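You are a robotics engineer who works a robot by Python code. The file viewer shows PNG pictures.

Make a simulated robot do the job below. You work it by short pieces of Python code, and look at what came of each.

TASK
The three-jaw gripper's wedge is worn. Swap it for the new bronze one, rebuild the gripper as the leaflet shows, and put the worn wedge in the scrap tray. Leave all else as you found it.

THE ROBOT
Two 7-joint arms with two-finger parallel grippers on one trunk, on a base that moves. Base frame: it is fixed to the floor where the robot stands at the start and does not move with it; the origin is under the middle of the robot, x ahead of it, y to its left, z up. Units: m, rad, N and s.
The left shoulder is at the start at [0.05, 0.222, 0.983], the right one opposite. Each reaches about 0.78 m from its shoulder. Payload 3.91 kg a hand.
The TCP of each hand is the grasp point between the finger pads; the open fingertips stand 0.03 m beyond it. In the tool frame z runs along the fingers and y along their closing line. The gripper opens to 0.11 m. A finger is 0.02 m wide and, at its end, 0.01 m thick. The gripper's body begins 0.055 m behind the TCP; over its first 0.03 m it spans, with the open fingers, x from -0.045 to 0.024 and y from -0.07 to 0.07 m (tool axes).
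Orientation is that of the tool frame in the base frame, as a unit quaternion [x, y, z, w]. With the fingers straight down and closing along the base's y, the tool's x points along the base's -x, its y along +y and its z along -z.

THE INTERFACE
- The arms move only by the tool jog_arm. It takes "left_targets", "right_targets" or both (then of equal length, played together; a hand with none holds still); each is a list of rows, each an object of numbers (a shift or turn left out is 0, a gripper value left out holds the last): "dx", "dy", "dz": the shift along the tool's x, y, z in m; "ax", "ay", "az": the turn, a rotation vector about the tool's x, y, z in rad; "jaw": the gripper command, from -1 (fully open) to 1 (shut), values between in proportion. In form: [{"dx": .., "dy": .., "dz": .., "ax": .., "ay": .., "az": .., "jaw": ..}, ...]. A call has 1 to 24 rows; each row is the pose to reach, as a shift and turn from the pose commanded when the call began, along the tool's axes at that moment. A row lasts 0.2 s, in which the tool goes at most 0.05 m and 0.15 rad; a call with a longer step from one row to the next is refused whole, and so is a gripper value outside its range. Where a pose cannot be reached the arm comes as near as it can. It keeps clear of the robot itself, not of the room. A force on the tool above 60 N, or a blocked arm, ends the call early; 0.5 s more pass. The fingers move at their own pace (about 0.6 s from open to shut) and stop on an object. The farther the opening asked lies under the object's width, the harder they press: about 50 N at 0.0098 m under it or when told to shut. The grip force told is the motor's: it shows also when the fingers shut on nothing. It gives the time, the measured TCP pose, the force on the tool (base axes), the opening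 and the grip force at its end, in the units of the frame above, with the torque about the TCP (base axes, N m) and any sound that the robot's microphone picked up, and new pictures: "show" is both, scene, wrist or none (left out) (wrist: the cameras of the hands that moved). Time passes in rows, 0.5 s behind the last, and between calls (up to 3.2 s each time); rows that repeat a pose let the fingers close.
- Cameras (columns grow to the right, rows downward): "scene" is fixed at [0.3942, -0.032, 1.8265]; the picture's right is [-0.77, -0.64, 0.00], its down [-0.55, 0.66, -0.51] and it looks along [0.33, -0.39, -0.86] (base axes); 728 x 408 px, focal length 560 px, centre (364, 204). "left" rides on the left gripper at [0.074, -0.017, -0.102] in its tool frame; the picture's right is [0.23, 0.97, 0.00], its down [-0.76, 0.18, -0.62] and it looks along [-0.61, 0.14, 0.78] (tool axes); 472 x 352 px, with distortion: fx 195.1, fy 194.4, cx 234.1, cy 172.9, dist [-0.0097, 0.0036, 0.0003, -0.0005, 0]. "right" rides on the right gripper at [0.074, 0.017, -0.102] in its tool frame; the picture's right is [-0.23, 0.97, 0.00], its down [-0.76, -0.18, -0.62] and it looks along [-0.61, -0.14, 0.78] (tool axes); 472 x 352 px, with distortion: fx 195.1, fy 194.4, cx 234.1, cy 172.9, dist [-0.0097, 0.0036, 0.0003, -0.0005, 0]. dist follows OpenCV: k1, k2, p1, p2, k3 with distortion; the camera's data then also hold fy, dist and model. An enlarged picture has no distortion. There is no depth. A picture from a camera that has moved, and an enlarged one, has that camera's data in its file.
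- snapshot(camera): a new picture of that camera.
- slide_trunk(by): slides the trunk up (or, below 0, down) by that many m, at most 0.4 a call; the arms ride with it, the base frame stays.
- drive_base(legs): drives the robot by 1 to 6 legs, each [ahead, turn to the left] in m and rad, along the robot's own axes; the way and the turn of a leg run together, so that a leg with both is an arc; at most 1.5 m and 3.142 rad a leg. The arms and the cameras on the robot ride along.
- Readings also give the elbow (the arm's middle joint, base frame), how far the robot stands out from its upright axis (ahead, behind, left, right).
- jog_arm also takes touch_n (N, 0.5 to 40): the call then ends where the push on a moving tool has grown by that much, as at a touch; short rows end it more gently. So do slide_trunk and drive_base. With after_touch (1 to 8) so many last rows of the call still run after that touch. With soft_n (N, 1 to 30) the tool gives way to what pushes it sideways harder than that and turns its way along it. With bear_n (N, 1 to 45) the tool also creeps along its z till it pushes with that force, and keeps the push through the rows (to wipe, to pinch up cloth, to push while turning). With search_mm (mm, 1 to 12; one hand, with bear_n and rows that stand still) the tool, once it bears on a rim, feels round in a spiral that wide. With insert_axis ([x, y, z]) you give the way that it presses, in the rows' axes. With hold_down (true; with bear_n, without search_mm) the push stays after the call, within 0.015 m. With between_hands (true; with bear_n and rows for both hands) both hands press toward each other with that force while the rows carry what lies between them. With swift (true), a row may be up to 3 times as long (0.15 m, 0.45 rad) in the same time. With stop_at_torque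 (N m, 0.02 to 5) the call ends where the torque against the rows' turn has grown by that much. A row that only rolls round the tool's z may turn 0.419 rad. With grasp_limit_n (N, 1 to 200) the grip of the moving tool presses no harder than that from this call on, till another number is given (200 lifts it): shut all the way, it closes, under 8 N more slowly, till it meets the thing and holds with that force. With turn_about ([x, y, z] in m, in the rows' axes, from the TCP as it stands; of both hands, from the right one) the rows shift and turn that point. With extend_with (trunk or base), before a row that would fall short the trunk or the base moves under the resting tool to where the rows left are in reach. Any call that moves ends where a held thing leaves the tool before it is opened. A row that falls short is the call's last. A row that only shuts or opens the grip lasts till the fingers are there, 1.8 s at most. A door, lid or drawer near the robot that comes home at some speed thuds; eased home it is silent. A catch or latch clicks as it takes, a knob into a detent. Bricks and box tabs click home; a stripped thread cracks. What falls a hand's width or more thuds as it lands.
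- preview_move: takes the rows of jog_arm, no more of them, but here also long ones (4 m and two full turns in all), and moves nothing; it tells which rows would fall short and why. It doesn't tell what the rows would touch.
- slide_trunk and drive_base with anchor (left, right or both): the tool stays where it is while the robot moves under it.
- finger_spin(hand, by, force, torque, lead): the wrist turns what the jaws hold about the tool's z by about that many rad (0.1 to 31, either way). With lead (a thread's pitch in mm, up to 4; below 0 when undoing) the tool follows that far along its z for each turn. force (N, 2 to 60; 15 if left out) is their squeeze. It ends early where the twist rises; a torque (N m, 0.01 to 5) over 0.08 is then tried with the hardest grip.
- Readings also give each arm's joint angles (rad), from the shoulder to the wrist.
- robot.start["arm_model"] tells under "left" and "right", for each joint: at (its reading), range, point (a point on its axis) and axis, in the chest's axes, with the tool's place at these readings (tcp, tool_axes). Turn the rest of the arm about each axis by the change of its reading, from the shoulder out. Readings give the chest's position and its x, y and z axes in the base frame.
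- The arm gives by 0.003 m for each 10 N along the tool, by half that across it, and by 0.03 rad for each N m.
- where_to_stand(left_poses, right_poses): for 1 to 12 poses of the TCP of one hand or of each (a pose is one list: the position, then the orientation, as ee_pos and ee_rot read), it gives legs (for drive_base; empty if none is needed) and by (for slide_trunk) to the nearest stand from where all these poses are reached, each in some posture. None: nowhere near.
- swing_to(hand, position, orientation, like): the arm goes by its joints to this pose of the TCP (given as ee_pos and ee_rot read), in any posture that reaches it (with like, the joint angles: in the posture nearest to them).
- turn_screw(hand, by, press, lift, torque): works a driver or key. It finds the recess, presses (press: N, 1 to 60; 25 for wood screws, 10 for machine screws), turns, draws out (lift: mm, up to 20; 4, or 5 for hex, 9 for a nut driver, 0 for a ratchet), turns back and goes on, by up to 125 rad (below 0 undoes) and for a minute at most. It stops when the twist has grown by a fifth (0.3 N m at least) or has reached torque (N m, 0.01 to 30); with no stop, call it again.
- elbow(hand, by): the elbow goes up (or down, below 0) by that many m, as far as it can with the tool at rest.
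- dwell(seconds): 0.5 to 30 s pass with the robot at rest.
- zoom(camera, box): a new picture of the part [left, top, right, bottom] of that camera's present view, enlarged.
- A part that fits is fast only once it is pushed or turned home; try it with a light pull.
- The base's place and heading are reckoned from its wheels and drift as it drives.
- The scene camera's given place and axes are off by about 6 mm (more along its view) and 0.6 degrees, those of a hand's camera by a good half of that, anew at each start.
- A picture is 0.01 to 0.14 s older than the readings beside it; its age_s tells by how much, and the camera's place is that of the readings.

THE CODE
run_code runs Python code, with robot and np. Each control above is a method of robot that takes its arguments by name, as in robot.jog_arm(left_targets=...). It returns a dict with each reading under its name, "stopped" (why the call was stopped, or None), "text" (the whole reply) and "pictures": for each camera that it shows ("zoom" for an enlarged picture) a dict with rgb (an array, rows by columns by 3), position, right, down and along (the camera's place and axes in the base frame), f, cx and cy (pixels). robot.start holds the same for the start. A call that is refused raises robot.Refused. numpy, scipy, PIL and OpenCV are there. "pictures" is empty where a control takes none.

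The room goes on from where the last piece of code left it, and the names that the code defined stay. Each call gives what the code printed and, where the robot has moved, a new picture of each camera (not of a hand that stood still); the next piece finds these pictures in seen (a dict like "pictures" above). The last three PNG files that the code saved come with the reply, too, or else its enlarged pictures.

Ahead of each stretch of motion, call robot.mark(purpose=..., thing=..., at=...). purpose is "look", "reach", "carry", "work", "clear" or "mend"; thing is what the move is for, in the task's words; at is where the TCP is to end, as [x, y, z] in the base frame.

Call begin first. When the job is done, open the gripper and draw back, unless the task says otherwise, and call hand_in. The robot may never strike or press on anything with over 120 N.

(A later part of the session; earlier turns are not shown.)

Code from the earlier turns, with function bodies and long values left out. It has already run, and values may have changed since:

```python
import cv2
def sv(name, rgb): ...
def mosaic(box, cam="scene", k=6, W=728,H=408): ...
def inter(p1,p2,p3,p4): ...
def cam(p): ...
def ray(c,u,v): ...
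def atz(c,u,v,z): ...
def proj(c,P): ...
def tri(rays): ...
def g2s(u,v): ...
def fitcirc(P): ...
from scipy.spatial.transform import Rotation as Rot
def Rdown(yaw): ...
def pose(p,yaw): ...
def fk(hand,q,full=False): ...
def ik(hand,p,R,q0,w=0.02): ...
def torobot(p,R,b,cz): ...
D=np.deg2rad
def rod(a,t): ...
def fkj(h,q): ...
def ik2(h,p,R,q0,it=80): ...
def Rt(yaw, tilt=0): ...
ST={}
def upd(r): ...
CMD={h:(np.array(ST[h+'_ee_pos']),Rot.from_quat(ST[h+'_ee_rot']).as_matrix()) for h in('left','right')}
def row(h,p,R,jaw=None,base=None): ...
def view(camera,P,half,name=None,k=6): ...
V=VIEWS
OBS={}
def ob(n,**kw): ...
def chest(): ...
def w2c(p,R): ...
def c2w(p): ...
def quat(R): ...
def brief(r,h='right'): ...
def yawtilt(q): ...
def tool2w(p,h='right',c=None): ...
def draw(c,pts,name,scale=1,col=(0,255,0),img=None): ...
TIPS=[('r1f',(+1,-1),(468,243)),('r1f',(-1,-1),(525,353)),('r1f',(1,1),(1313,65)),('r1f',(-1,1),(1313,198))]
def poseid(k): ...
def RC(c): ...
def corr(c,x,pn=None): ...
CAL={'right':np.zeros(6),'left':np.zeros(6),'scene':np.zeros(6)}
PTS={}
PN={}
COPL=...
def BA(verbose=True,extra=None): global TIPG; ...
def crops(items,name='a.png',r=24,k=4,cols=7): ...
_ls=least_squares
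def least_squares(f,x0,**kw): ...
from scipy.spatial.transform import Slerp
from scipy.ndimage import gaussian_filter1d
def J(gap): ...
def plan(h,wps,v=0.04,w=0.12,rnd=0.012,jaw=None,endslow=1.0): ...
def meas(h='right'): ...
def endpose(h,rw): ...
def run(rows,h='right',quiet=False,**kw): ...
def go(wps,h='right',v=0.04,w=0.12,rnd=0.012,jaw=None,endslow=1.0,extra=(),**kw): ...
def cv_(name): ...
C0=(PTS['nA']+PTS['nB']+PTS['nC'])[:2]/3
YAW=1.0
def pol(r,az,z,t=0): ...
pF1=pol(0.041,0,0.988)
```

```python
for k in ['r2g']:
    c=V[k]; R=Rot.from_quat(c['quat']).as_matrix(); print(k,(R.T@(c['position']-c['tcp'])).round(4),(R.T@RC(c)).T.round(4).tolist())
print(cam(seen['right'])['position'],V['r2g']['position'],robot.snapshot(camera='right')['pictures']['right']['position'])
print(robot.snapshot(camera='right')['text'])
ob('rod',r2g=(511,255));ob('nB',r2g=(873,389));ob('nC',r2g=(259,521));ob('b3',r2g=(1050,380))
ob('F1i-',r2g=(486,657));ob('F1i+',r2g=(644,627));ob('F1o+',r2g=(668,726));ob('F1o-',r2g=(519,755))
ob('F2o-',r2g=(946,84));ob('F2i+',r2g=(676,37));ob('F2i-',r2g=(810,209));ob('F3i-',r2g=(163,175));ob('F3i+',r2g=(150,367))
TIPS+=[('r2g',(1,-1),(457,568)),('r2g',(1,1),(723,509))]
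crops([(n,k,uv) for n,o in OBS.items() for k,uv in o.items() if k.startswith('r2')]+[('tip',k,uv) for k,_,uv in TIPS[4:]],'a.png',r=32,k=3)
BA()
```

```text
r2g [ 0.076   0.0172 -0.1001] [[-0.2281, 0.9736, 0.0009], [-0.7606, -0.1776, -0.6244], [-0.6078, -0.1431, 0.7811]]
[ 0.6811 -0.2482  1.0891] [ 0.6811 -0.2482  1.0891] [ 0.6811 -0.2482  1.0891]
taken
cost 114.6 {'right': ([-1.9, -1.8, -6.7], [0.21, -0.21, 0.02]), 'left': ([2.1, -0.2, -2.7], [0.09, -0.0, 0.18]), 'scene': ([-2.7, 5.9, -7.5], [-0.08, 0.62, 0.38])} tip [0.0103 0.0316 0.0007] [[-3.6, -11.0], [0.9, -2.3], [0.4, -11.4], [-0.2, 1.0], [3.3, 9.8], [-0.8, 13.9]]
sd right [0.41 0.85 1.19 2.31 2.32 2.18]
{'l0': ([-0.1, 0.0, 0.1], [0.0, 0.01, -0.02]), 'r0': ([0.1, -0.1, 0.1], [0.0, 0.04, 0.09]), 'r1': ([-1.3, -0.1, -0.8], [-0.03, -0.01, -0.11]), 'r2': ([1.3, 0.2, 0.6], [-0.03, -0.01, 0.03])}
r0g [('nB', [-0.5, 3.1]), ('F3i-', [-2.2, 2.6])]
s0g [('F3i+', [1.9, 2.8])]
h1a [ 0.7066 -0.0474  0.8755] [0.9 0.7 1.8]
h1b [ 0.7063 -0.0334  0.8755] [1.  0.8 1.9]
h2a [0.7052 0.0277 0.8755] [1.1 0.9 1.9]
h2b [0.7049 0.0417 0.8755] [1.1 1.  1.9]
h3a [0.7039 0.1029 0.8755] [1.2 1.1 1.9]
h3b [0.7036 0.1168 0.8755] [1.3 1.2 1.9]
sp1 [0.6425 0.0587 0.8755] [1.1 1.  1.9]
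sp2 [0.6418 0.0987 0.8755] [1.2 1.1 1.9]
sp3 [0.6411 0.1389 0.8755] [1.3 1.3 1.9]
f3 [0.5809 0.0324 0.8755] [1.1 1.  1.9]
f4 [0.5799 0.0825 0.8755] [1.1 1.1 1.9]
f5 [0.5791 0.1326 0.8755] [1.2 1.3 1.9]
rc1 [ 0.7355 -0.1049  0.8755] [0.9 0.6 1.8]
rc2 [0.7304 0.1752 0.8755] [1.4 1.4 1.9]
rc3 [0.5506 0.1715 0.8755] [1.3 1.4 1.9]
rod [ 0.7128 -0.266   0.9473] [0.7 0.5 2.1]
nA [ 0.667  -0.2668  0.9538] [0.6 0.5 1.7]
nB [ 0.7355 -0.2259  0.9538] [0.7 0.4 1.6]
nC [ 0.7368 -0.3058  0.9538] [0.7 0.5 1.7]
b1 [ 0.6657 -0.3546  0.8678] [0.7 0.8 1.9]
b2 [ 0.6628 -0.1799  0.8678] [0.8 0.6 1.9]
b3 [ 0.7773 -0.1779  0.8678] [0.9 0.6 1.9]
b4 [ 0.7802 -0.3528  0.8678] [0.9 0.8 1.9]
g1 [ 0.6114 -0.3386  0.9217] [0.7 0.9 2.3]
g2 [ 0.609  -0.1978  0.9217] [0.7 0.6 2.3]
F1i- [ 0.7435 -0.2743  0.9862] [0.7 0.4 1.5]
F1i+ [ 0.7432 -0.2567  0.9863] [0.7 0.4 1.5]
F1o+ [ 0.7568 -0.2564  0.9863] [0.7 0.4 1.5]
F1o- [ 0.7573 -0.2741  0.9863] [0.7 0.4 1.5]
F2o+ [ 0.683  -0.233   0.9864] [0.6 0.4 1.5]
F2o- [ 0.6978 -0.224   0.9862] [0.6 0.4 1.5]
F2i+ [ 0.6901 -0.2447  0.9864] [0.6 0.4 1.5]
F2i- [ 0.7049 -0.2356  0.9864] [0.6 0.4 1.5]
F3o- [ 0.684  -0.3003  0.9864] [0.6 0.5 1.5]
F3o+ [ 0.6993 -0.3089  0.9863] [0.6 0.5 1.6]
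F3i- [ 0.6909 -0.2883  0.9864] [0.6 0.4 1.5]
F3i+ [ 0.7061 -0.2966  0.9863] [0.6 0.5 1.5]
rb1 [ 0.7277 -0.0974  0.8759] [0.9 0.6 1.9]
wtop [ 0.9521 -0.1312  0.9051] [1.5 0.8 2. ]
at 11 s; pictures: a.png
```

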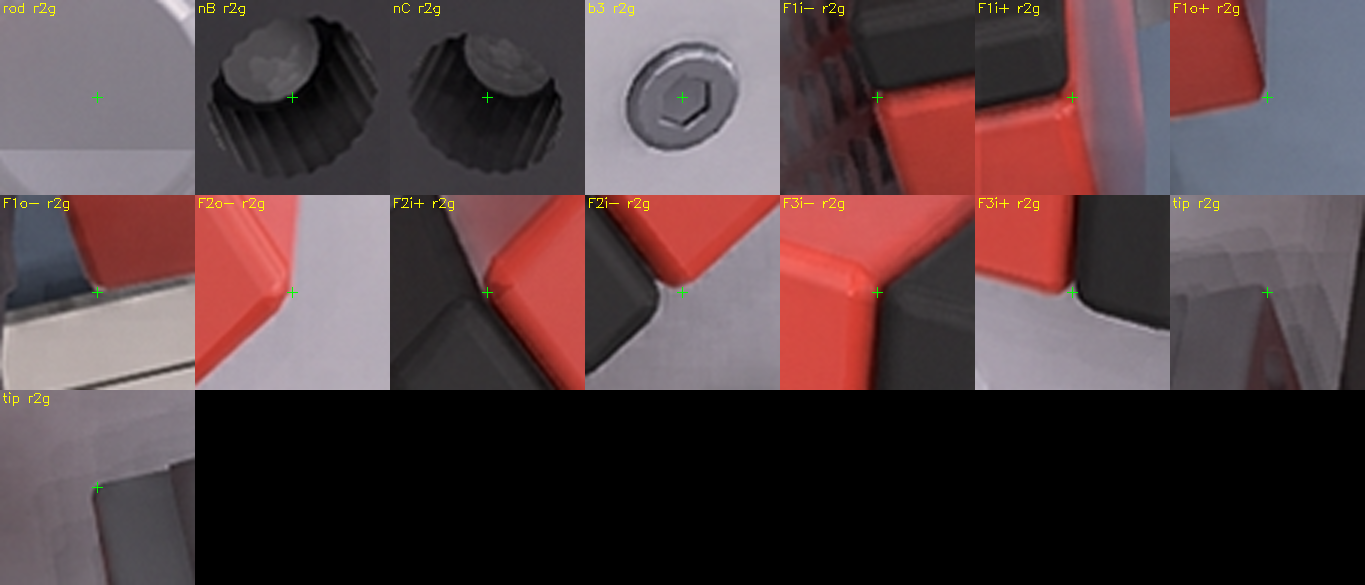

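```python
def nomR(sgn):
    al=np.array([-0.6080,-0.1423*sgn,0.7811]); al/=np.linalg.norm(al); rt=np.array([-0.2279*sgn,0.9737,0]); rt-=al*(al@rt); rt/=np.linalg.norm(rt)
    return np.stack([rt,np.cross(al,rt),al],1)
NOM={'right':(np.array([0.074,0.0173,-0.1017]),nomR(1)),'left':(np.array([0.074,-0.0173,-0.1017]),nomR(-1))}
def tie(c):
    if c['camera']=='scene' or c.get('tied'): return c
    t,Rm=NOM[c['camera']]; R1=Rot.from_quat(c['quat']).as_matrix(); R2=RC(c)@Rm.T
    R=Rot.from_matrix(np.array([R1,R2])).mean().as_matrix()
    p2=np.array(c['position'])-R2@t; p=0.6*c['tcp']+0.4*p2
    c['raw']=(c['tcp'].copy(),p2); c['tcp']=p; c['quat']=Rot.from_matrix(R).as_quat(); Rc=R@Rm
    c.update(position=p+R@t,right=Rc[:,0],down=Rc[:,1],along=Rc[:,2],tied=True); return c
for k in V: tie(V[k])
_view=view
def view(*a,**k): return tie(_view(*a,**k))
PN.clear()
BA()
def truetcp(name):
    c=V[name]; pn=PN.get(poseid(name),np.zeros(6)); return c['tcp']+pn[:3],Rot.from_rotvec(pn[3:]).as_matrix()@Rot.from_quat(c['quat']).as_matrix()
p,R=truetcp('r2g'); print(p,yawtilt(quat(R)),V['r2g']['raw'])
for n in ['F1i-','F1i+','F1o-','F1o+']: print(n,(R.T@(PTS[n]-p)*1e3).round(1))
```

```text
cost 60.9 {'right': ([-2.0, -2.2, -4.8], [0.14, -0.24, -0.02]), 'left': ([0.1, -0.8, -1.2], [0.05, -0.11, 0.09]), 'scene': ([-3.1, 6.4, -4.4], [-0.03, 0.58, 0.4])} tip [0.0095 0.0307 0.0005] [[0.1, 0.4], [-0.0, -0.9], [1.4, -0.0], [1.1, 0.5], [0.3, -2.0], [-3.1, 1.6]]
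sd right [0.41 0.85 1.19 2.31 2.32 2.18]
{'l0': ([-0.0, -0.0, 0.0], [-0.0, 0.0, -0.02]), 'r0': ([-0.1, -0.2, 0.2], [-0.01, 0.05, 0.04]), 'r1': ([-0.3, -0.1, -0.9], [-0.03, -0.02, -0.05]), 'r2': ([0.4, 0.2, 0.6], [-0.02, -0.01, 0.02])}
r0g [('nB', [-0.5, 3.1]), ('F3i-', [-2.2, 2.5])]
s0g [('F3i+', [1.9, 2.8])]
h1a [ 0.7081 -0.048   0.8752] [0.9 0.7 1.8]
h1b [ 0.7078 -0.0341  0.8752] [1.  0.8 1.8]
h2a [0.7066 0.0268 0.8752] [1.1 0.9 1.8]
h2b [0.7063 0.0408 0.8752] [1.1 1.  1.9]
h3a [0.7053 0.1018 0.8752] [1.2 1.1 1.9]
h3b [0.705  0.1157 0.8752] [1.3 1.2 1.9]
sp1 [0.644  0.0578 0.8752] [1.1 1.  1.8]
sp2 [0.6434 0.0976 0.8752] [1.2 1.1 1.9]
sp3 [0.6427 0.1377 0.8752] [1.3 1.3 1.9]
f3 [0.5826 0.0316 0.8752] [1.1 1.  1.8]
f4 [0.5816 0.0815 0.8752] [1.1 1.1 1.9]
f5 [0.5808 0.1314 0.8752] [1.2 1.3 1.9]
rc1 [ 0.7369 -0.1055  0.8752] [0.9 0.6 1.8]
rc2 [0.7318 0.174  0.8752] [1.4 1.4 1.9]
rc3 [0.5524 0.1703 0.8752] [1.3 1.4 1.9]
rod [ 0.7141 -0.2661  0.9471] [0.7 0.5 2.1]
nA [ 0.6684 -0.2669  0.9536] [0.6 0.5 1.6]
nB [ 0.7367 -0.2261  0.9535] [0.7 0.4 1.6]
nC [ 0.738  -0.3058  0.9536] [0.7 0.5 1.7]
b1 [ 0.6672 -0.3546  0.8676] [0.7 0.8 1.9]
b2 [ 0.6643 -0.1802  0.8676] [0.8 0.6 1.9]
b3 [ 0.7786 -0.1782  0.8677] [0.9 0.6 1.9]
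b4 [ 0.7816 -0.3528  0.8676] [0.9 0.8 1.9]
g1 [ 0.613  -0.3385  0.9212] [0.7 0.9 2.3]
g2 [ 0.6106 -0.1981  0.9213] [0.7 0.6 2.3]
F1i- [ 0.7446 -0.2744  0.9859] [0.7 0.4 1.5]
F1i+ [ 0.7444 -0.2568  0.986 ] [0.7 0.4 1.5]
F1o+ [ 0.7579 -0.2565  0.986 ] [0.7 0.4 1.5]
F1o- [ 0.7584 -0.2742  0.986 ] [0.7 0.4 1.5]
F2o+ [ 0.6843 -0.2332  0.9861] [0.6 0.4 1.5]
F2o- [ 0.6991 -0.2242  0.9859] [0.6 0.4 1.5]
F2i+ [ 0.6913 -0.2448  0.9861] [0.6 0.4 1.5]
F2i- [ 0.7061 -0.2358  0.9861] [0.6 0.4 1.5]
F3o- [ 0.6853 -0.3003  0.9861] [0.6 0.5 1.5]
F3o+ [ 0.7005 -0.3089  0.986 ] [0.6 0.5 1.5]
F3i- [ 0.6922 -0.2883  0.9861] [0.6 0.4 1.5]
F3i+ [ 0.7073 -0.2966  0.986 ] [0.6 0.5 1.5]
rb1 [ 0.7291 -0.0979  0.8757] [0.9 0.6 1.8]
wtop [ 0.953  -0.1317  0.9051] [1.5 0.8 2. ]
[ 0.75667813 -0.2635889   0.98867888] (1.27, [-0.22, -0.05]) (array([ 0.7571, -0.2637,  0.9887]), array([ 0.75503146, -0.26397106,  0.987102  ]))
F1i- [ 12.3 -10.5   2.8]
F1i+ [12.1  7.   2.7]
F1o- [ -1.5 -10.6   2.7]
F1o+ [-1.4  7.   2.7]
at 11 s; pictures: none, as the robot has not moved
```

```python
C0=(PTS['nA']+PTS['nB']+PTS['nC'])[:2]/3
CMD['right']=truetcp('r2g')
p,R=CMD['right']; pt=p+R@np.array([0,-0.0018,0])
rw=row('right',pt,Rt(1.0))
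r=run([dict(rw,jaw=J(0.024)),dict(rw,jaw=1.0),dict(rw,jaw=1.0),dict(rw,jaw=1.0)])
c=view('right',pF1+[-0.02,0,-0.03],(75,65),'r3g')
im=draw(cv_('r3g'),[PTS[n] for n in PTS if n[0] in 'Fn' or n=='rod'],'r3g.png')
```

```text
t 11.4 stop: None | pos [0.7557, -0.2651, 0.9876] yaw/tilt (0.69, [0.11, 0.34]) F [-0.6, 0.6, -0.7] T [0.04, 0.05, -0.01] gap 0.0173 grip 50.0
   >> right joints allow a turn about the tool's z of: [5.411, -0.349]
   rows 4 meas-cmd mm [-1.   0.3 -1.1] q [1.037, 1.597, -0.96, 1.878, -1.531, 1.635, -2.525]
at 11 s; pictures: scene, right, r3g.png
```

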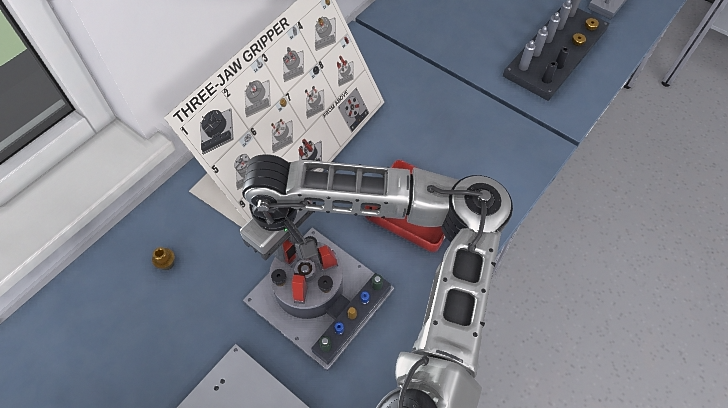

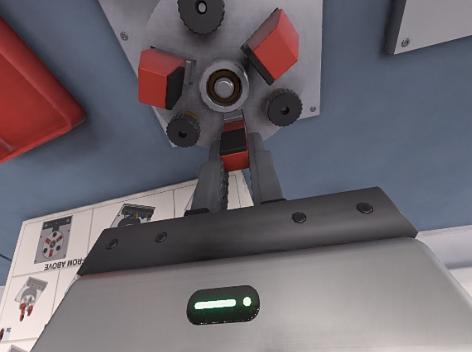

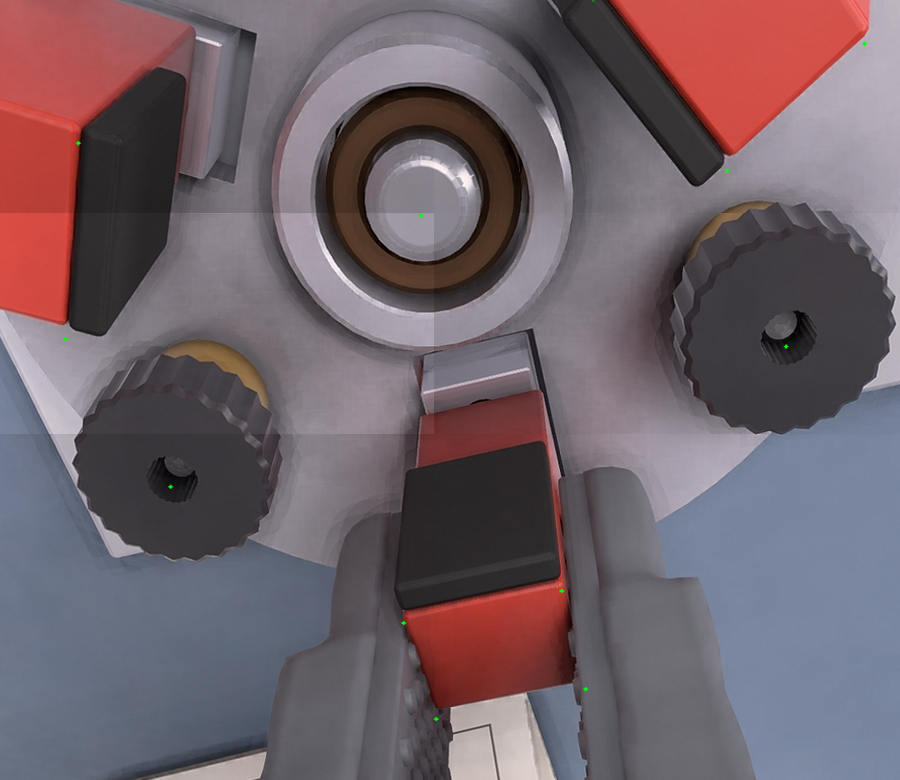

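```python
GR={'F1':CMD['right']}
robot.mark(purpose="carry",thing="the far red finger",at=[0.707,-0.041,0.935])
p,R=CMD['right']
r=go([(p+[0,0,0.022],R)],v=0.005,touch_n=30)
c=view('right',pF1+[-0.02,0,-0.03],(75,65),'r4g')
view('scene',[0.75,-0.265,0.96],(40,30),'s4'); view('left',[0.73,-0.2,0.93],(30,30),'l4')
```

```text
t 12.9 stop: None | pos [0.7565, -0.2667, 1.0081] yaw/tilt (0.69, [0.23, 0.35]) F [-0.2, -0.1, -0.7] T [-0.02, -0.03, -0.02] gap 0.0173 grip 49.4
   >> right joints allow a turn about the tool's z of: [5.411, -0.349]
   >> heard: pop
   rows 6 meas-cmd mm [-0.2 -1.3 -2.6] q [1.07, 1.587, -0.916, 1.866, -1.517, 1.71, -2.525]
at 13 s; pictures: scene, right, r4g.png, s4.png, l4.png
```

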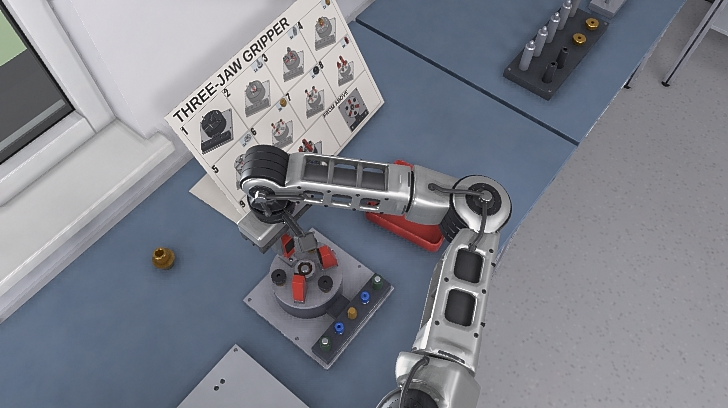

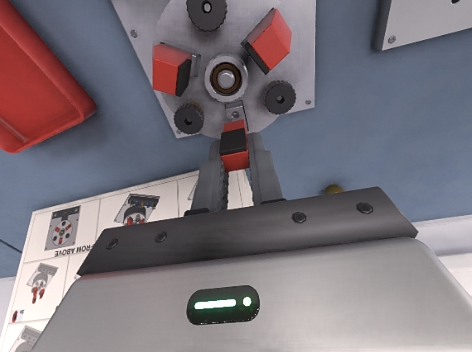

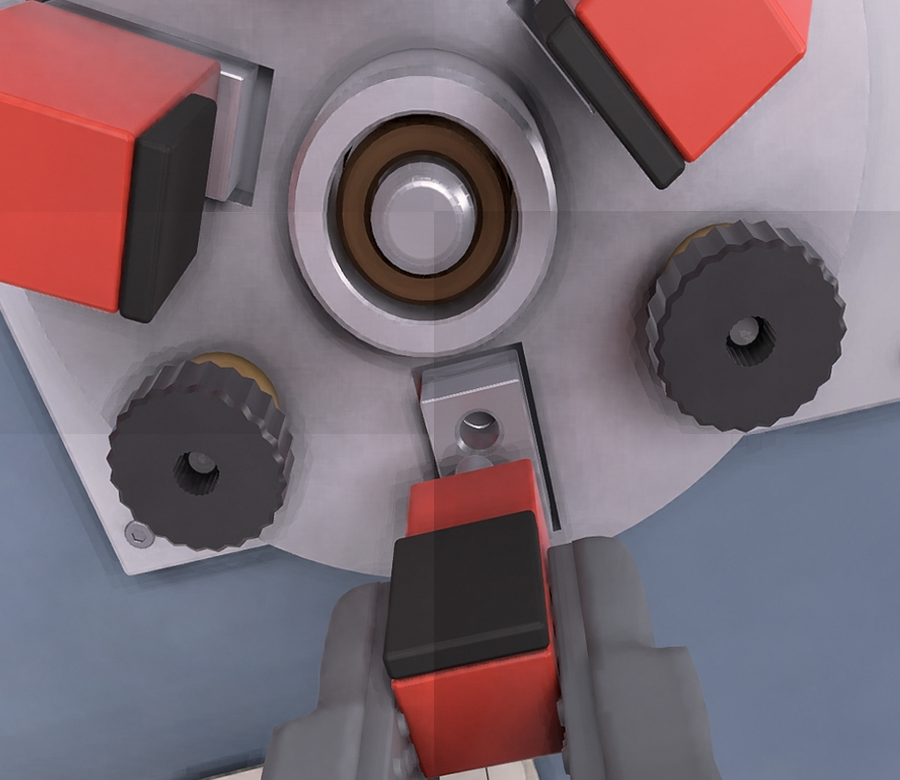

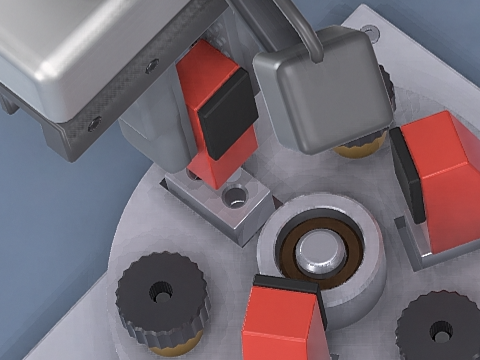

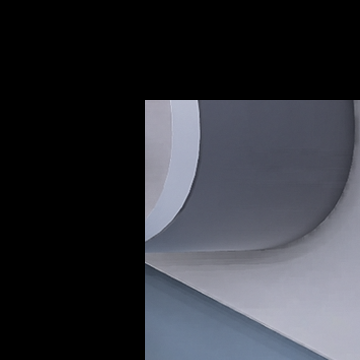

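```python
ob('rod',r3g=(420,207),r4g=(421,226),s4=(318.5,248));ob('nB',r3g=(789,337),r4g=(750,341),s4=(161,291));ob('nC',r3g=(172,479),r4g=(196,472));ob('b4',r4g=(139,535),s4=(371,34))
ob('F1i-',r3g=(405,611));ob('F1i+',r3g=(563,579));ob('F1o-',r3g=(438,709))
ob('F2o-',r3g=(869,32),r4g=(807,48),);ob('F2i-',r3g=(730,155),r4g=(688,164));ob('F3i-',r3g=(80,128),r4g=(134,136));ob('F3i+',r3g=(67,324),r4g=(117,314))
ob('j1a',r4g=(478,429),s4=(235,196))
ob('j1c-',r4g=(422,402),s4=(271,191),r3g=(421,391),r2g=(513,440));ob('j1c+',r4g=(518,380),s4=(238,229),r3g=(528,367),r2g=(619,416))
COPL.append(['j1a','j1c-','j1c+'])
crops([(n,k,uv) for n,o in OBS.items() for k,uv in o.items() if k in('r3g','r4g','s4')],'a.png',r=32,k=2,cols=10)
BA(False)
def rel(p): 
    d=np.array(p)[:2]-C0; a=D(YAW); return np.round([(d[0]*np.cos(a)+d[1]*np.sin(a))*1e3,(-d[0]*np.sin(a)+d[1]*np.cos(a))*1e3,p[2]*1e3],1)
C0=(PTS['nA']+PTS['nB']+PTS['nC'])[:2]/3; print(C0)
for n in ['j1a','j1c-','j1c+','F1i-','F1i+','rod','nA','nB','nC']: print(n,rel(PTS[n]))
for k in['r2g','r3g','r4g']: p,R=truetcp(k); print(k,p.round(4),yawtilt(quat(R)))
print(GR['F1'][0],CMD['right'][0])
def intool(name,uv,x=None,y=None,z=None):
    c=corr(V[name],CAL['right']); o,d=ray(c,*uv); R=Rot.from_quat(c['quat']).as_matrix(); o=R.T@(o-c['tcp']); d=R.T@d
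    i,val=[(i,v) for i,v in enumerate((x,y,z)) if v is not None][0]; return o+d*(val-o[i])/d[i]
print('top corners',intool('r3g',(405,611),z=.0025).round(4),intool('r4g',(392,681),z=.0025).round(4))
print('bottom corners',[intool('r4g',uv,x=.0118).round(4) for uv in [(412,483),(533,459)]],[intool('r3g',uv,x=.0118).round(4) for uv in [(421,414),(543,389)]])
```

```text
Traceback (most recent call last):
  File "code20", line 46, in BA
    s=least_squares(f,x0,x_scale=1e-3,loss='soft_l1',f_scale=2,max_nfev=25)
  File "code22", line 6, in least_squares
    return _ls(f,x0,**kw)
  File "code20", line 35, in f
    c=corr(V[k],cal[V[k]['camera']],pn.get(poseid(k))); e=np.atleast_2d(proj(c,Pp[ii]))-uv; res.append(e.ravel()/1.2); dd[k]=(ii,e)
                                           ~~~~~~^^^
  File "code20", line 10, in poseid
    def poseid(k): return k[:2] if not k[2].isdigit() else k[:3]
                                       ~^^^
IndexError: string index out of range
at 13 s; pictures: a.png
```

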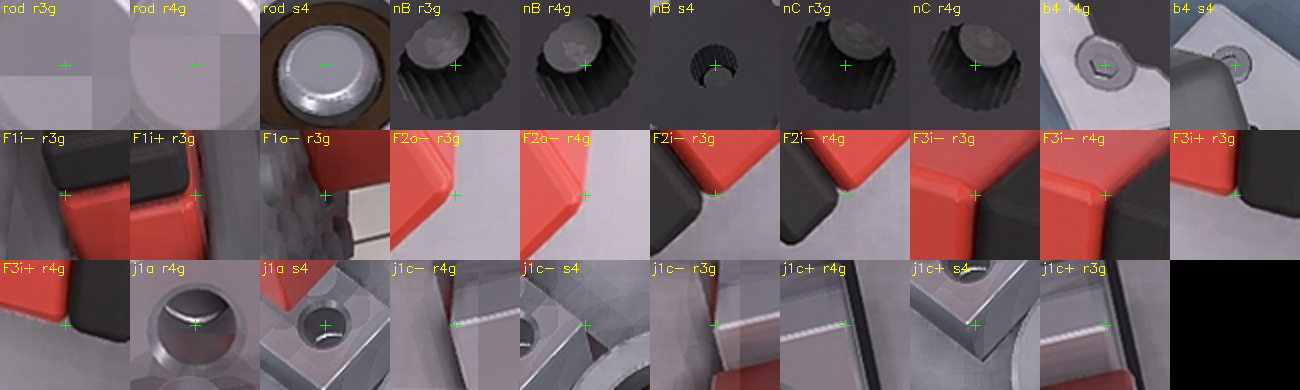

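```python
import re
def poseid(k): return re.match(r'[a-z]\d+',k).group(0)
OBS['j1a']['r4g']=(479,430.5)
BA(False)
def rel(p): 
    d=np.array(p)[:2]-C0; a=D(YAW); return np.round([(d[0]*np.cos(a)+d[1]*np.sin(a))*1e3,(-d[0]*np.sin(a)+d[1]*np.cos(a))*1e3,p[2]*1e3],1)
C0=(PTS['nA']+PTS['nB']+PTS['nC'])[:2]/3; print(C0)
for n in ['j1a','j1c-','j1c+','F1i-','F1i+','rod','nA','nB','nC']: print(n,rel(PTS[n]))
for k in['r2g','r3g','r4g']: p,R=truetcp(k); print(k,p.round(4),yawtilt(quat(R)))
print(GR['F1'][0],CMD['right'][0])
def intool(name,uv,x=None,y=None,z=None):
    c=corr(V[name],CAL['right']); o,d=ray(c,*uv); R=Rot.from_quat(c['quat']).as_matrix(); o=R.T@(o-c['tcp']); d=R.T@d
    i,val=[(i,v) for i,v in enumerate((x,y,z)) if v is not None][0]; return o+d*(val-o[i])/d[i]
print('top corners',intool('r3g',(405,611),z=.0025).round(4),intool('r4g',(392,681),z=.0025).round(4))
print('bottom corners',[intool('r4g',uv,x=.0118).round(4) for uv in [(412,483),(533,459)]],[intool('r3g',uv,x=.0118).round(4) for uv in [(421,414),(543,389)]])
p,R=truetcp('r3g'); print('hole in tool at grasp',(R.T@(PTS['j1a']-p)).round(4))
print({n:PTS[n].round(4) for n in ['h1a','h1b','h2a','h2b','h3a','h3b']})
```

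```text
cost 94.3 {'right': ([-2.0, -2.0, -4.6], [0.22, -0.24, -0.01]), 'left': ([0.7, -0.6, -1.2], [0.07, -0.09, 0.14]), 'scene': ([-2.4, 5.3, -4.9], [-0.13, 0.56, 0.39])} tip [0.0095 0.0308 0.0005] [[0.0, 0.6], [-0.1, -0.7], [1.4, -0.1], [1.1, 0.4], [0.4, -2.0], [-3.2, 1.6]]
sd right [0.38 0.84 1.19 2.14 2.18 2.17]
{'l0': ([-0.0, -0.0, 0.0], [-0.0, 0.0, -0.02]), 'r0': ([-0.2, -0.1, 0.2], [0.02, 0.04, 0.03]), 'r1': ([-0.7, -0.0, -1.2], [-0.04, -0.04, -0.06]), 'r2': ([-0.1, 0.3, 0.2], [-0.07, -0.05, -0.01]), 'r3': ([0.4, -0.3, 0.2], [0.06, -0.08, 0.08]), 'r4': ([0.6, 0.2, 0.7], [-0.01, 0.16, -0.04])}
r0g [('nB', [-0.5, 3.1]), ('F3i-', [-2.1, 2.4])]
s0g [('F3i+', [1.9, 2.9])]
r1g [('rod', [0.7, 3.7])]
[ 0.71394536 -0.26616956]
j1a [ 3.420e+01 -3.000e-01  9.333e+02]
j1c- [ 27.4  -7.9 933.2]
j1c+ [ 27.4   7.5 933.3]
F1i- [ 30.2  -8.7 985.2]
F1i+ [ 30.2   8.8 985.2]
rod [ 2.000e-01 -2.000e-01  9.449e+02]
nA [-4.600e+01  1.000e-01  9.531e+02]
nB [ 23.1  39.8 953. ]
nC [ 22.9 -39.9 953.1]
r2g [ 0.7562 -0.2635  0.9882] (1.25, [-0.18, -0.1])
r3g [ 0.7563 -0.2657  0.988 ] (0.78, [0.13, 0.43])
r4g [ 0.757  -0.2666  1.0094] (0.69, [0.03, 0.35])
[ 0.75671809 -0.26538846  0.98868033] [ 0.75671809 -0.26538846  1.01068033]
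top corners [ 0.0123 -0.0084  0.0025] [ 0.0123 -0.0086  0.0025]
bottom corners [array([ 0.0118, -0.0089,  0.055 ]), array([0.0118, 0.0089, 0.0539])] [array([ 0.0118, -0.0092,  0.0549]), array([0.0118, 0.0087, 0.0542])]
hole in tool at grasp [ 0.0082 -0.0004  0.0548]
{'h1a': array([ 0.7077, -0.0476,  0.8742]), 'h1b': array([ 0.7074, -0.0337,  0.8742]), 'h2a': array([0.7063, 0.0274, 0.8742]), 'h2b': array([0.706 , 0.0414, 0.8742]), 'h3a': array([0.705 , 0.1026, 0.8742]), 'h3b': array([0.7047, 0.1165, 0.8742])}
at 13 s; pictures: none, as the robot has not moved
```

```python
RY=-88.95
def slot(k): return (PTS[f'h{k}a']+PTS[f'h{k}b'])/2
hov=slot(1)-Rt(RY)@np.array([0.0012,0,0])+[0,0,0.0545+0.024]
p,R=CMD['right']
rr=plan('right',[(p+[0,0,0.028],R),(np.array([0.755,-0.17,1.04]),Rt(-35)),(hov+[0.005,-0.01,0.04],Rt(-82)),(hov,Rt(RY))],v=0.036,w=0.13)
CMD['left']=meas('left')
rl=plan('left',[(np.array([0.50,0.25,1.25]),Rt(0))],v=0.02,w=0.06)
n=max(len(rr),len(rl)); rl+= [rl[-1]]*(n-len(rl)); print(len(rr),len(rl))
pv=robot.preview_move(right_targets=rr,left_targets=rl); print(pv['text'])
```

```text
15 15
every row is in reach
at 13 s; pictures: scene
```

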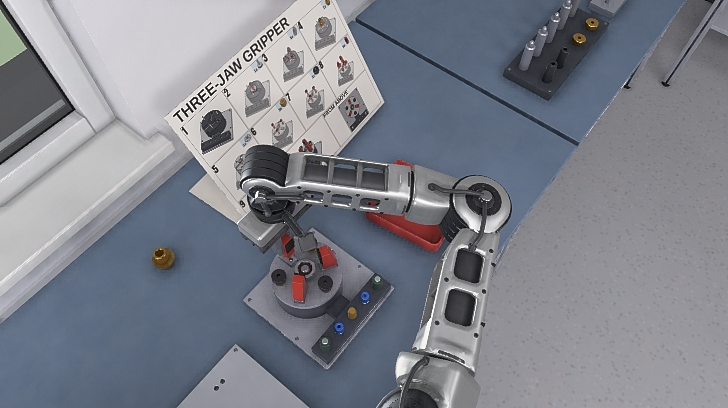

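```python
robot.mark(purpose="carry",thing="the far red finger",at=(hov-[0,0,0.024]).tolist())
eL=endpose('left',rl[-1])
r=run(rr,left_targets=rl); CMD['left']=eL; brief(r,'left')
view('right',slot(1)+[0,0.0,0.01],(70,70),'r5h'); view('scene',slot(1)+[0,0,0.02],(40,30),'s5h'); view('left',slot(1)+[0,0,0.02],(30,30),'l5h')
draw(cv_('r5h'),[PTS[n] for n in ['h1a','h1b','rb1','rc1']],'r5h.png')
```

```text
t 16.5 stop: None | pos [0.7072, -0.0424, 0.9504] yaw/tilt (-89.19, [0.16, 0.16]) F [0.3, 0.7, -0.7] T [-0.03, 0.01, 0.01] gap 0.0173 grip 49.9
   >> left joints allow a turn about the tool's z of: [1.047, -5.411]
   >> right joints allow a turn about the tool's z of: [3.142, -2.793]
   rows 15 meas-cmd mm [-0.3 -0.6 -2.3] q [1.126, 1.002, -1.087, 2.112, -1.726, 1.772, -0.206]
t 16.5 stop: None | pos [0.5012, 0.2487, 1.2497] yaw/tilt (-0.23, [-0.0, -0.23]) F [0.0, -0.1, -0.6] T [0.02, 0.06, 0.0] gap 0.1099 grip 0.1
   >> left joints allow a turn about the tool's z of: [1.047, -5.411]
   >> right joints allow a turn about the tool's z of: [3.142, -2.793]
at 17 s; pictures: scene, right, left, s5h.png, l5h.png, r5h.png
```

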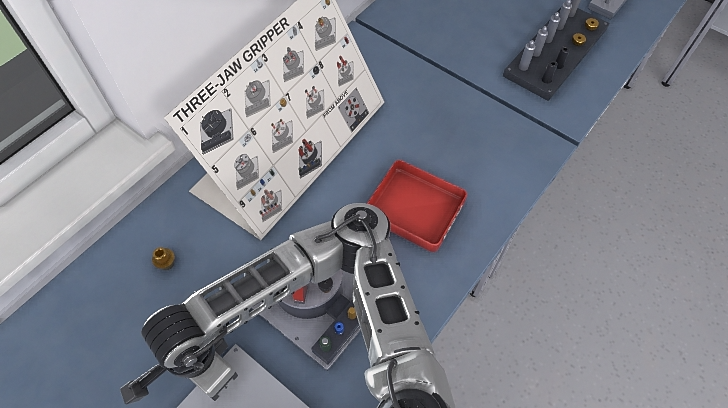

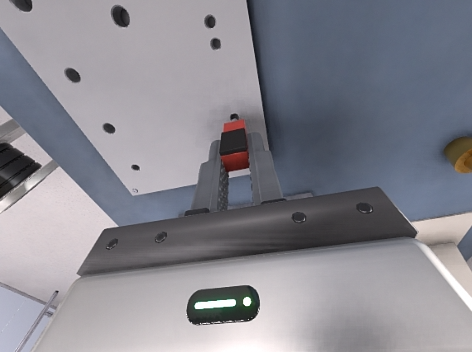

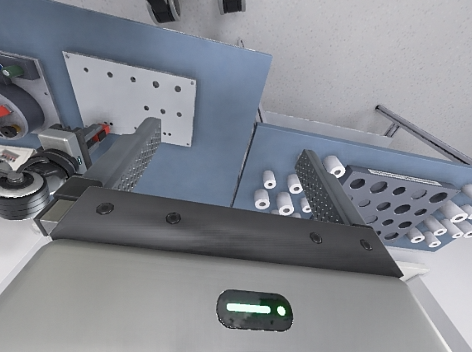

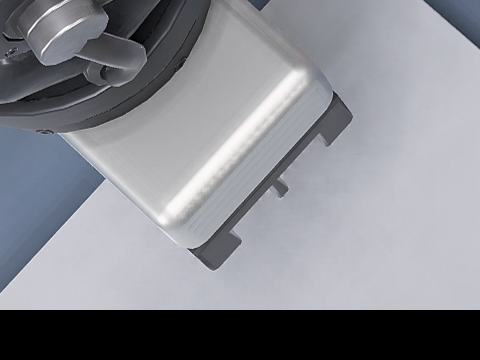

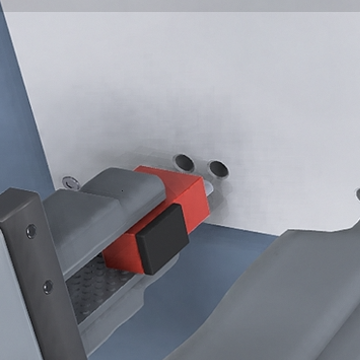

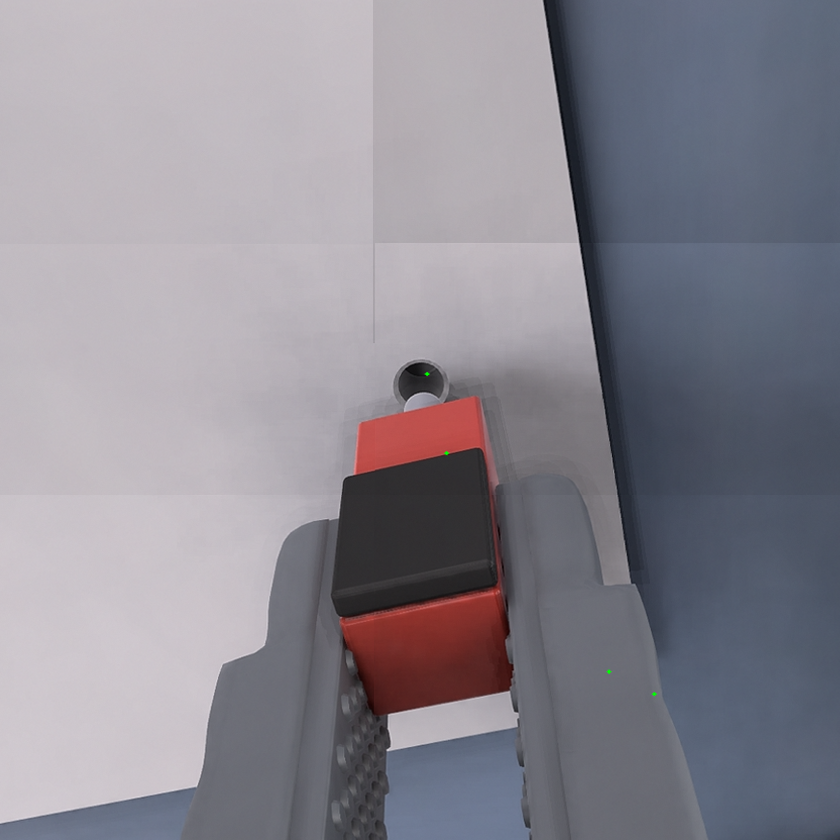

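```python
def rectify(c,P,half,res=0.0001):
    n=int(half/res); g=np.arange(-n,n+1)*res; X,Y=np.meshgrid(g,g)
    uv=proj(c,np.c_[P[0]+X.ravel(),P[1]+Y.ravel(),np.full(X.size,P[2])]).reshape(2*n+1,2*n+1,2).astype(np.float32)
    return cv2.remap(c['rgb'],uv[...,0],uv[...,1],cv2.INTER_CUBIC),n
def findcirc(name,P,rr,tol=0.002,sign=1,arc=None,res=0.0001,ch=None):
    c=cv_(name); im,n=rectify(c,P,rr[1]+tol+0.001,res)
    g=im.astype(np.float32).mean(2) if ch is None else ch(im.astype(np.float32))
    g=cv2.GaussianBlur(g,(0,0),1.2); gx=cv2.Sobel(g,cv2.CV_32F,1,0)/8; gy=cv2.Sobel(g,cv2.CV_32F,0,1)/8
    th=np.linspace(0,2*np.pi,90,endpoint=False) if arc is None else D(np.linspace(arc[0],arc[1],70))
    cs,sn=np.cos(th),np.sin(th)
    def score(cx,cy,r):
        x=(cx[:,None]+r*cs).astype(np.float32);y=(cy[:,None]+r*sn).astype(np.float32)
        v=cv2.remap(gx,x,y,cv2.INTER_LINEAR)*cs+cv2.remap(gy,x,y,cv2.INTER_LINEAR)*sn
        v=np.abs(v) if sign==0 else v*sign
        return np.sqrt(np.clip(v,0,None)).mean(1)
    t=tol/res; o=np.arange(-t,t+.1,1.0); X,Y=[a.ravel() for a in np.meshgrid(o,o)]; best=(-1,)
    for r in np.arange(rr[0]/res,rr[1]/res+.1,1.0):
        s=score(n+X,n+Y,r);i=s.argmax()
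        if s[i]>best[0]: best=(s[i],X[i],Y[i],r)
    o=np.arange(-1,1.1,0.25); X,Y=[a.ravel() for a in np.meshgrid(o,o)]; b0=best
    for r in b0[3]+o:
        s=score(n+b0[1]+X,n+b0[2]+Y,r);i=s.argmax()
        if s[i]>=best[0]: best=(s[i],b0[1]+X[i],b0[2]+Y[i],r)
    Q=np.array(P)+[best[1]*res,best[2]*res,0]
    return proj(c,Q),Q,best[3]*res,best[0]
def inview(name,P,m=25):
    u,v=proj(cv_(name),P); im=V[name]['rgb']
    return m<u<im.shape[1]-m and m<v<im.shape[0]-m and im[int(v)-m+1:int(v)+m:m-1,int(u)-m+1:int(u)+m:m-1].max(2).min()>0
view('right',(160,90),(110,88),'r5k'); view('left',(100,100),(100,52),'l5k'); view('right',(450,155),(22,28),'r5w')
PTS['f2']=PTS['f3']*2-PTS['f4'];PTS['f1']=PTS['f3']*3-2*PTS['f4']
HR={**{n:(0.0029,0.0038) for n in['h1a','h1b','h2a','h2b','h3a','h3b']},**{n:(0.0045,0.006) for n in['sp1','sp2','sp3','f2','f3']},'f4':(0.0055,0.007),'f5':(0.0055,0.007),'f1':(0.0035,0.005)}
it=[]
skip={('r5k','h1a'),('r5k','h1b'),('r5h','h1a'),('l5k','h3a')}
for vk in ['r0r','l0r','s0r','r1r','r5h','r5k','l5k']:
    for n in HR:
        Pn=PTS[n]-[0,0,0.0007]
        if (vk,n) in skip or not inview(vk,Pn): continue
        uv,Q,rad,sc=findcirc(vk,Pn,HR[n],tol=0.003)
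        print(vk,n,((Q-Pn)[:2]*1e3).round(1),round(rad*1e3,2),round(sc,2),end=' | '); it.append((n,vk,tuple(uv)))
    print()
crops(it,'a.png',r=45,k=1,cols=14)
```

```text
r0r h1a [ 0.2 -0.5] 3.65 4.11 | r0r h1b [ 0.2 -0.4] 3.62 4.71 | r0r h2a [ 0.2 -0.4] 3.68 3.87 | r0r h2b [ 0.2 -0.4] 3.65 3.93 | r0r h3a [ 0.2 -0.3] 3.65 4.14 | r0r h3b [ 0.2 -0.2] 3.65 4.76 | r0r sp1 [ 0.2 -0.4] 5.95 4.13 | r0r sp2 [ 0.1 -0.3] 5.95 4.15 | r0r sp3 [ 0.1 -0.3] 5.95 4.34 | r0r f2 [ 0.  -0.3] 5.55 4.22 | r0r f3 [ 0.1 -0.3] 5.55 4.12 | r0r f4 [ 0.1 -0.4] 7.05 4.49 | r0r f5 [ 0.1 -0.3] 7.05 4.35 | r0r f1 [-0.1 -0.4] 4.15 4.19 | 
l0r h1a [ 0.1 -0.4] 3.72 4.23 | l0r h1b [ 0.2 -0.3] 3.7 4.49 | l0r h2a [ 0.1 -0.1] 3.8 3.86 | l0r h2b [ 0.2 -0.2] 3.72 3.75 | l0r h3a [ 0.1 -0.4] 3.72 3.89 | l0r h3b [ 0.1 -0.3] 3.72 4.29 | l0r sp1 [ 0.3 -0.4] 5.92 4.01 | l0r sp2 [ 0.2 -0.3] 5.92 3.92 | l0r sp3 [ 0.2 -0.5] 5.95 4.18 | l0r f3 [ 0.3 -0.3] 5.55 4.53 | l0r f4 [ 0.3 -0.3] 7.02 4.47 | l0r f5 [ 0.2 -0.3] 7.02 4.37 | 
s0r h1a [ 0.3 -0.1] 3.65 4.85 | s0r h1b [0.4 0. ] 3.65 5.17 | 
r1r h1a [ 0.  -0.3] 3.68 4.99 | 
r5h h1b [-1.4 -1.8] 3.68 3.27 | 
r5k h2a [-1.3 -1.8] 3.68 4.5 | r5k h2b [-1.3 -1.8] 3.68 4.45 | r5k sp1 [-1.4 -1.8] 5.98 4.78 | r5k f2 [-1.9 -2. ] 5.57 4.62 | r5k f3 [-1.8 -1.8] 5.57 4.71 | r5k f1 [-2.  -2.2] 4.2 4.86 | 
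l5k h1a [ 1.2 -1.6] 3.65 3.24 | l5k h1b [ 1.3 -1.5] 3.7 3.8 | l5k h2a [ 1.2 -1.7] 3.62 3.32 | l5k h2b [2.8 0.3] 3.62 0.33 | l5k h3b [ 1.2 -1.5] 3.7 4.27 | l5k sp1 [ 1.2 -1.6] 6.02 3.75 | l5k sp2 [ 1.1 -1.5] 6.02 3.86 | l5k sp3 [ 1.  -1.6] 6.02 3.67 | l5k f2 [ 1.1 -1.5] 5.6 3.91 | l5k f3 [ 1.1 -1.4] 5.6 4.17 | l5k f4 [ 1.1 -1.4] 7.08 4.13 | l5k f5 [ 1.  -1.3] 7.1 4.05 | l5k f1 [ 1.  -1.6] 4.2 4.28 |
at 17 s; pictures: l5k.png, r5w.png, a.png
```

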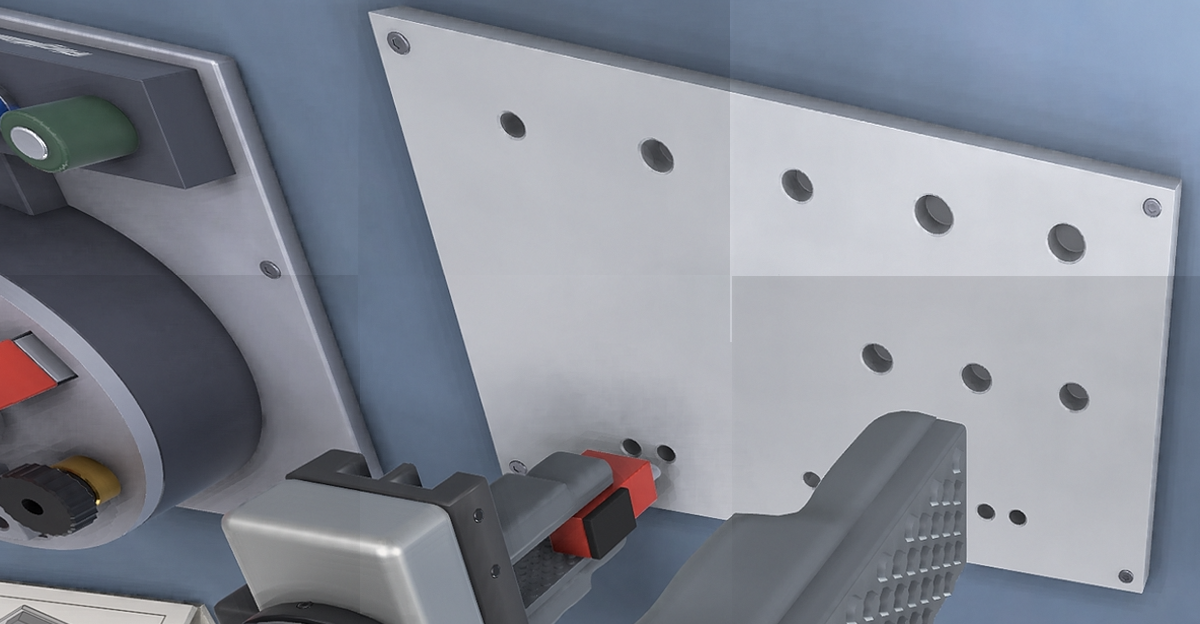

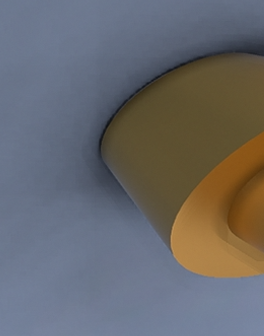

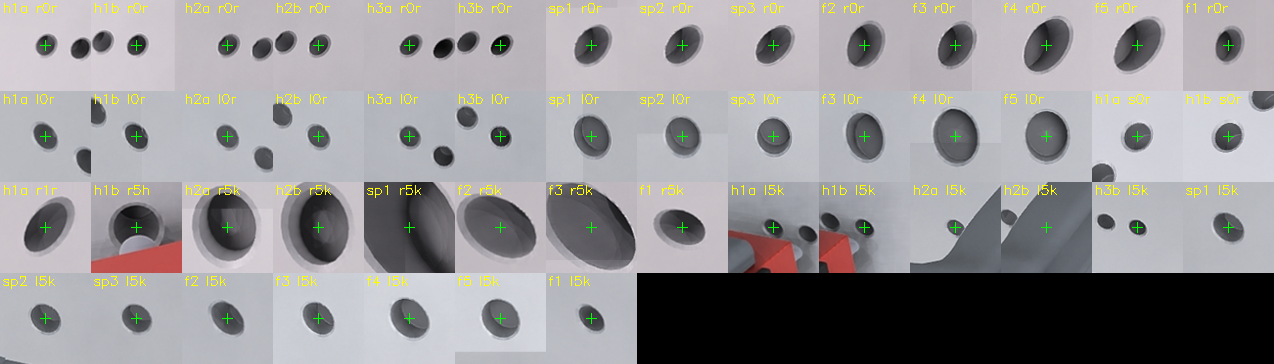

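```python
for n in HR: OBS[n]={}
for n,vk,uv in it:
    if (vk,n)!=('l5k','h2b'): OBS[n][vk]=uv
COPL[0]=list(HR); COPL.append(['rc1','rc2','rc3'])
ob('b2',l5k=(270,269));ob('rb1',l5k=(517,467));ob('g2',l5k=(28,143));ob('nB',l5k=(34,506));ob('rc2',l5k=(1143,592));ob('rc3',l5k=(1175,190))
BA(False)
C0=(PTS['nA']+PTS['nB']+PTS['nC'])[:2]/3; print(C0,PTS['nA'],PTS['j1a'],PTS['rc1'])
print({n:PTS[n].round(4) for n in HR})
def toolrel(name,P):
    p,R=truetcp(name); return ((np.array(P)-p)@R*1e3).round(2)
p,R=truetcp('r5h'); print(p,yawtilt(quat(R)),'cmd',CMD['right'][0]); print(toolrel('r5h',PTS['h1b']),toolrel('r5h',PTS['h1a']))
print('hole in tool at grasp',toolrel('r3g',PTS['j1a']))
print('bottom corners',[intool('r5h',uv,x=.0121).round(4) for uv in [(360,422),(480,397)]])
print('peg tip',intool('r5h',(423,393),x=.0082+0.0027).round(4))
```

```text
cost 98.3 {'right': ([-2.1, -1.9, -5.1], [0.3, -0.19, -0.07]), 'left': ([-0.0, -1.4, -2.5], [0.09, -0.01, 0.13]), 'scene': ([-2.7, 5.5, -2.9], [-0.11, 0.57, 0.26])} tip [0.0095 0.031  0.0007] [[0.5, 0.1], [0.1, -0.9], [1.0, 0.5], [0.6, 1.1], [-0.1, -1.9], [-2.2, 1.7]]
sd right [0.32 0.83 1.12 1.84 1.71 1.75]
{'l0': ([0.1, -0.0, 0.0], [-0.01, -0.01, -0.02]), 'l5': ([-0.1, 0.0, -0.0], [0.02, 0.01, 0.0]), 'r0': ([-0.0, -0.1, 0.0], [-0.0, 0.03, 0.04]), 'r1': ([-0.7, -0.1, -1.3], [-0.03, -0.03, -0.04]), 'r2': ([-0.2, 0.2, 0.2], [-0.06, -0.06, 0.0]), 'r3': ([0.3, -0.4, 0.2], [0.05, -0.08, 0.09]), 'r4': ([0.5, 0.2, 0.7], [-0.02, 0.15, -0.03]), 'r5': ([0.2, 0.2, 0.1], [0.02, -0.01, -0.03])}
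r0g [('nB', [-0.3, 3.3]), ('F3i-', [-2.1, 2.4])]
s0g [('F3i+', [2.1, 2.8])]
r1g [('rod', [0.7, 3.6])]
[ 0.71350485 -0.26622891] [ 0.66748817 -0.26700469  0.95343324] [ 0.74752835 -0.26581767  0.93407829] [ 0.73546634 -0.10561315  0.87561925]
{'h1a': array([ 0.7067, -0.0486,  0.875 ]), 'h1b': array([ 0.7064, -0.0345,  0.875 ]), 'h2a': array([0.7052, 0.0263, 0.875 ]), 'h2b': array([0.705 , 0.0402, 0.875 ]), 'h3a': array([0.7038, 0.1012, 0.875 ]), 'h3b': array([0.7036, 0.1151, 0.875 ]), 'sp1': array([0.6427, 0.057 , 0.875 ]), 'sp2': array([0.642, 0.097, 0.875]), 'sp3': array([0.6412, 0.1369, 0.875 ]), 'f2': array([ 0.5822, -0.019 ,  0.875 ]), 'f3': array([0.5813, 0.0309, 0.875 ]), 'f4': array([0.5803, 0.0809, 0.875 ]), 'f5': array([0.5794, 0.1309, 0.875 ]), 'f1': array([ 0.5831, -0.069 ,  0.875 ])}
[ 0.70741234 -0.04201646  0.95027337] (-89.17, [0.17, 0.27]) cmd [ 0.7075438  -0.04182718  0.95270788]
[ 7.16 -1.11 75.29] [-6.88 -1.04 75.22]
hole in tool at grasp [ 8.77 -0.34 53.97]
bottom corners [array([ 0.0121, -0.0089,  0.0542]), array([0.0121, 0.0087, 0.0537])]
peg tip [0.0109 0.0001 0.0625]
at 17 s; pictures: none, as the robot has not moved
```

```python
CMD['right']=truetcp('r5h'); p,R=CMD['right']; p1=p+R@np.array([-0.0014,-0.001,0])
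R=Rt(RY,0)@Rot.from_rotvec([0,0,0]).as_matrix() if False else R
rows=[row('right',p1-[0,0,d],R) for d in (0.005,0.010,0.014,0.017,0.019,0.021,0.0225,0.024)]
r=run(rows,touch_n=6)
view('right',slot(1)+[0,0.0,0.01],(60,60),'r6h')
```

```text
t 18.3 stop: None | pos [0.7076, -0.0451, 0.9297] yaw/tilt (-89.11, [-0.0, 0.32]) F [-1.6, 1.8, 4.5] T [0.02, 0.09, 0.0] gap 0.0173 grip 49.9
   >> right joints allow a turn about the tool's z of: [3.316, -2.793]
   rows 8 meas-cmd mm [ 1.2 -1.7  3.4] q [1.079, 1.014, -1.11, 2.107, -1.772, 1.721, -0.227]
at 18 s; pictures: scene, right, r6h.png
```

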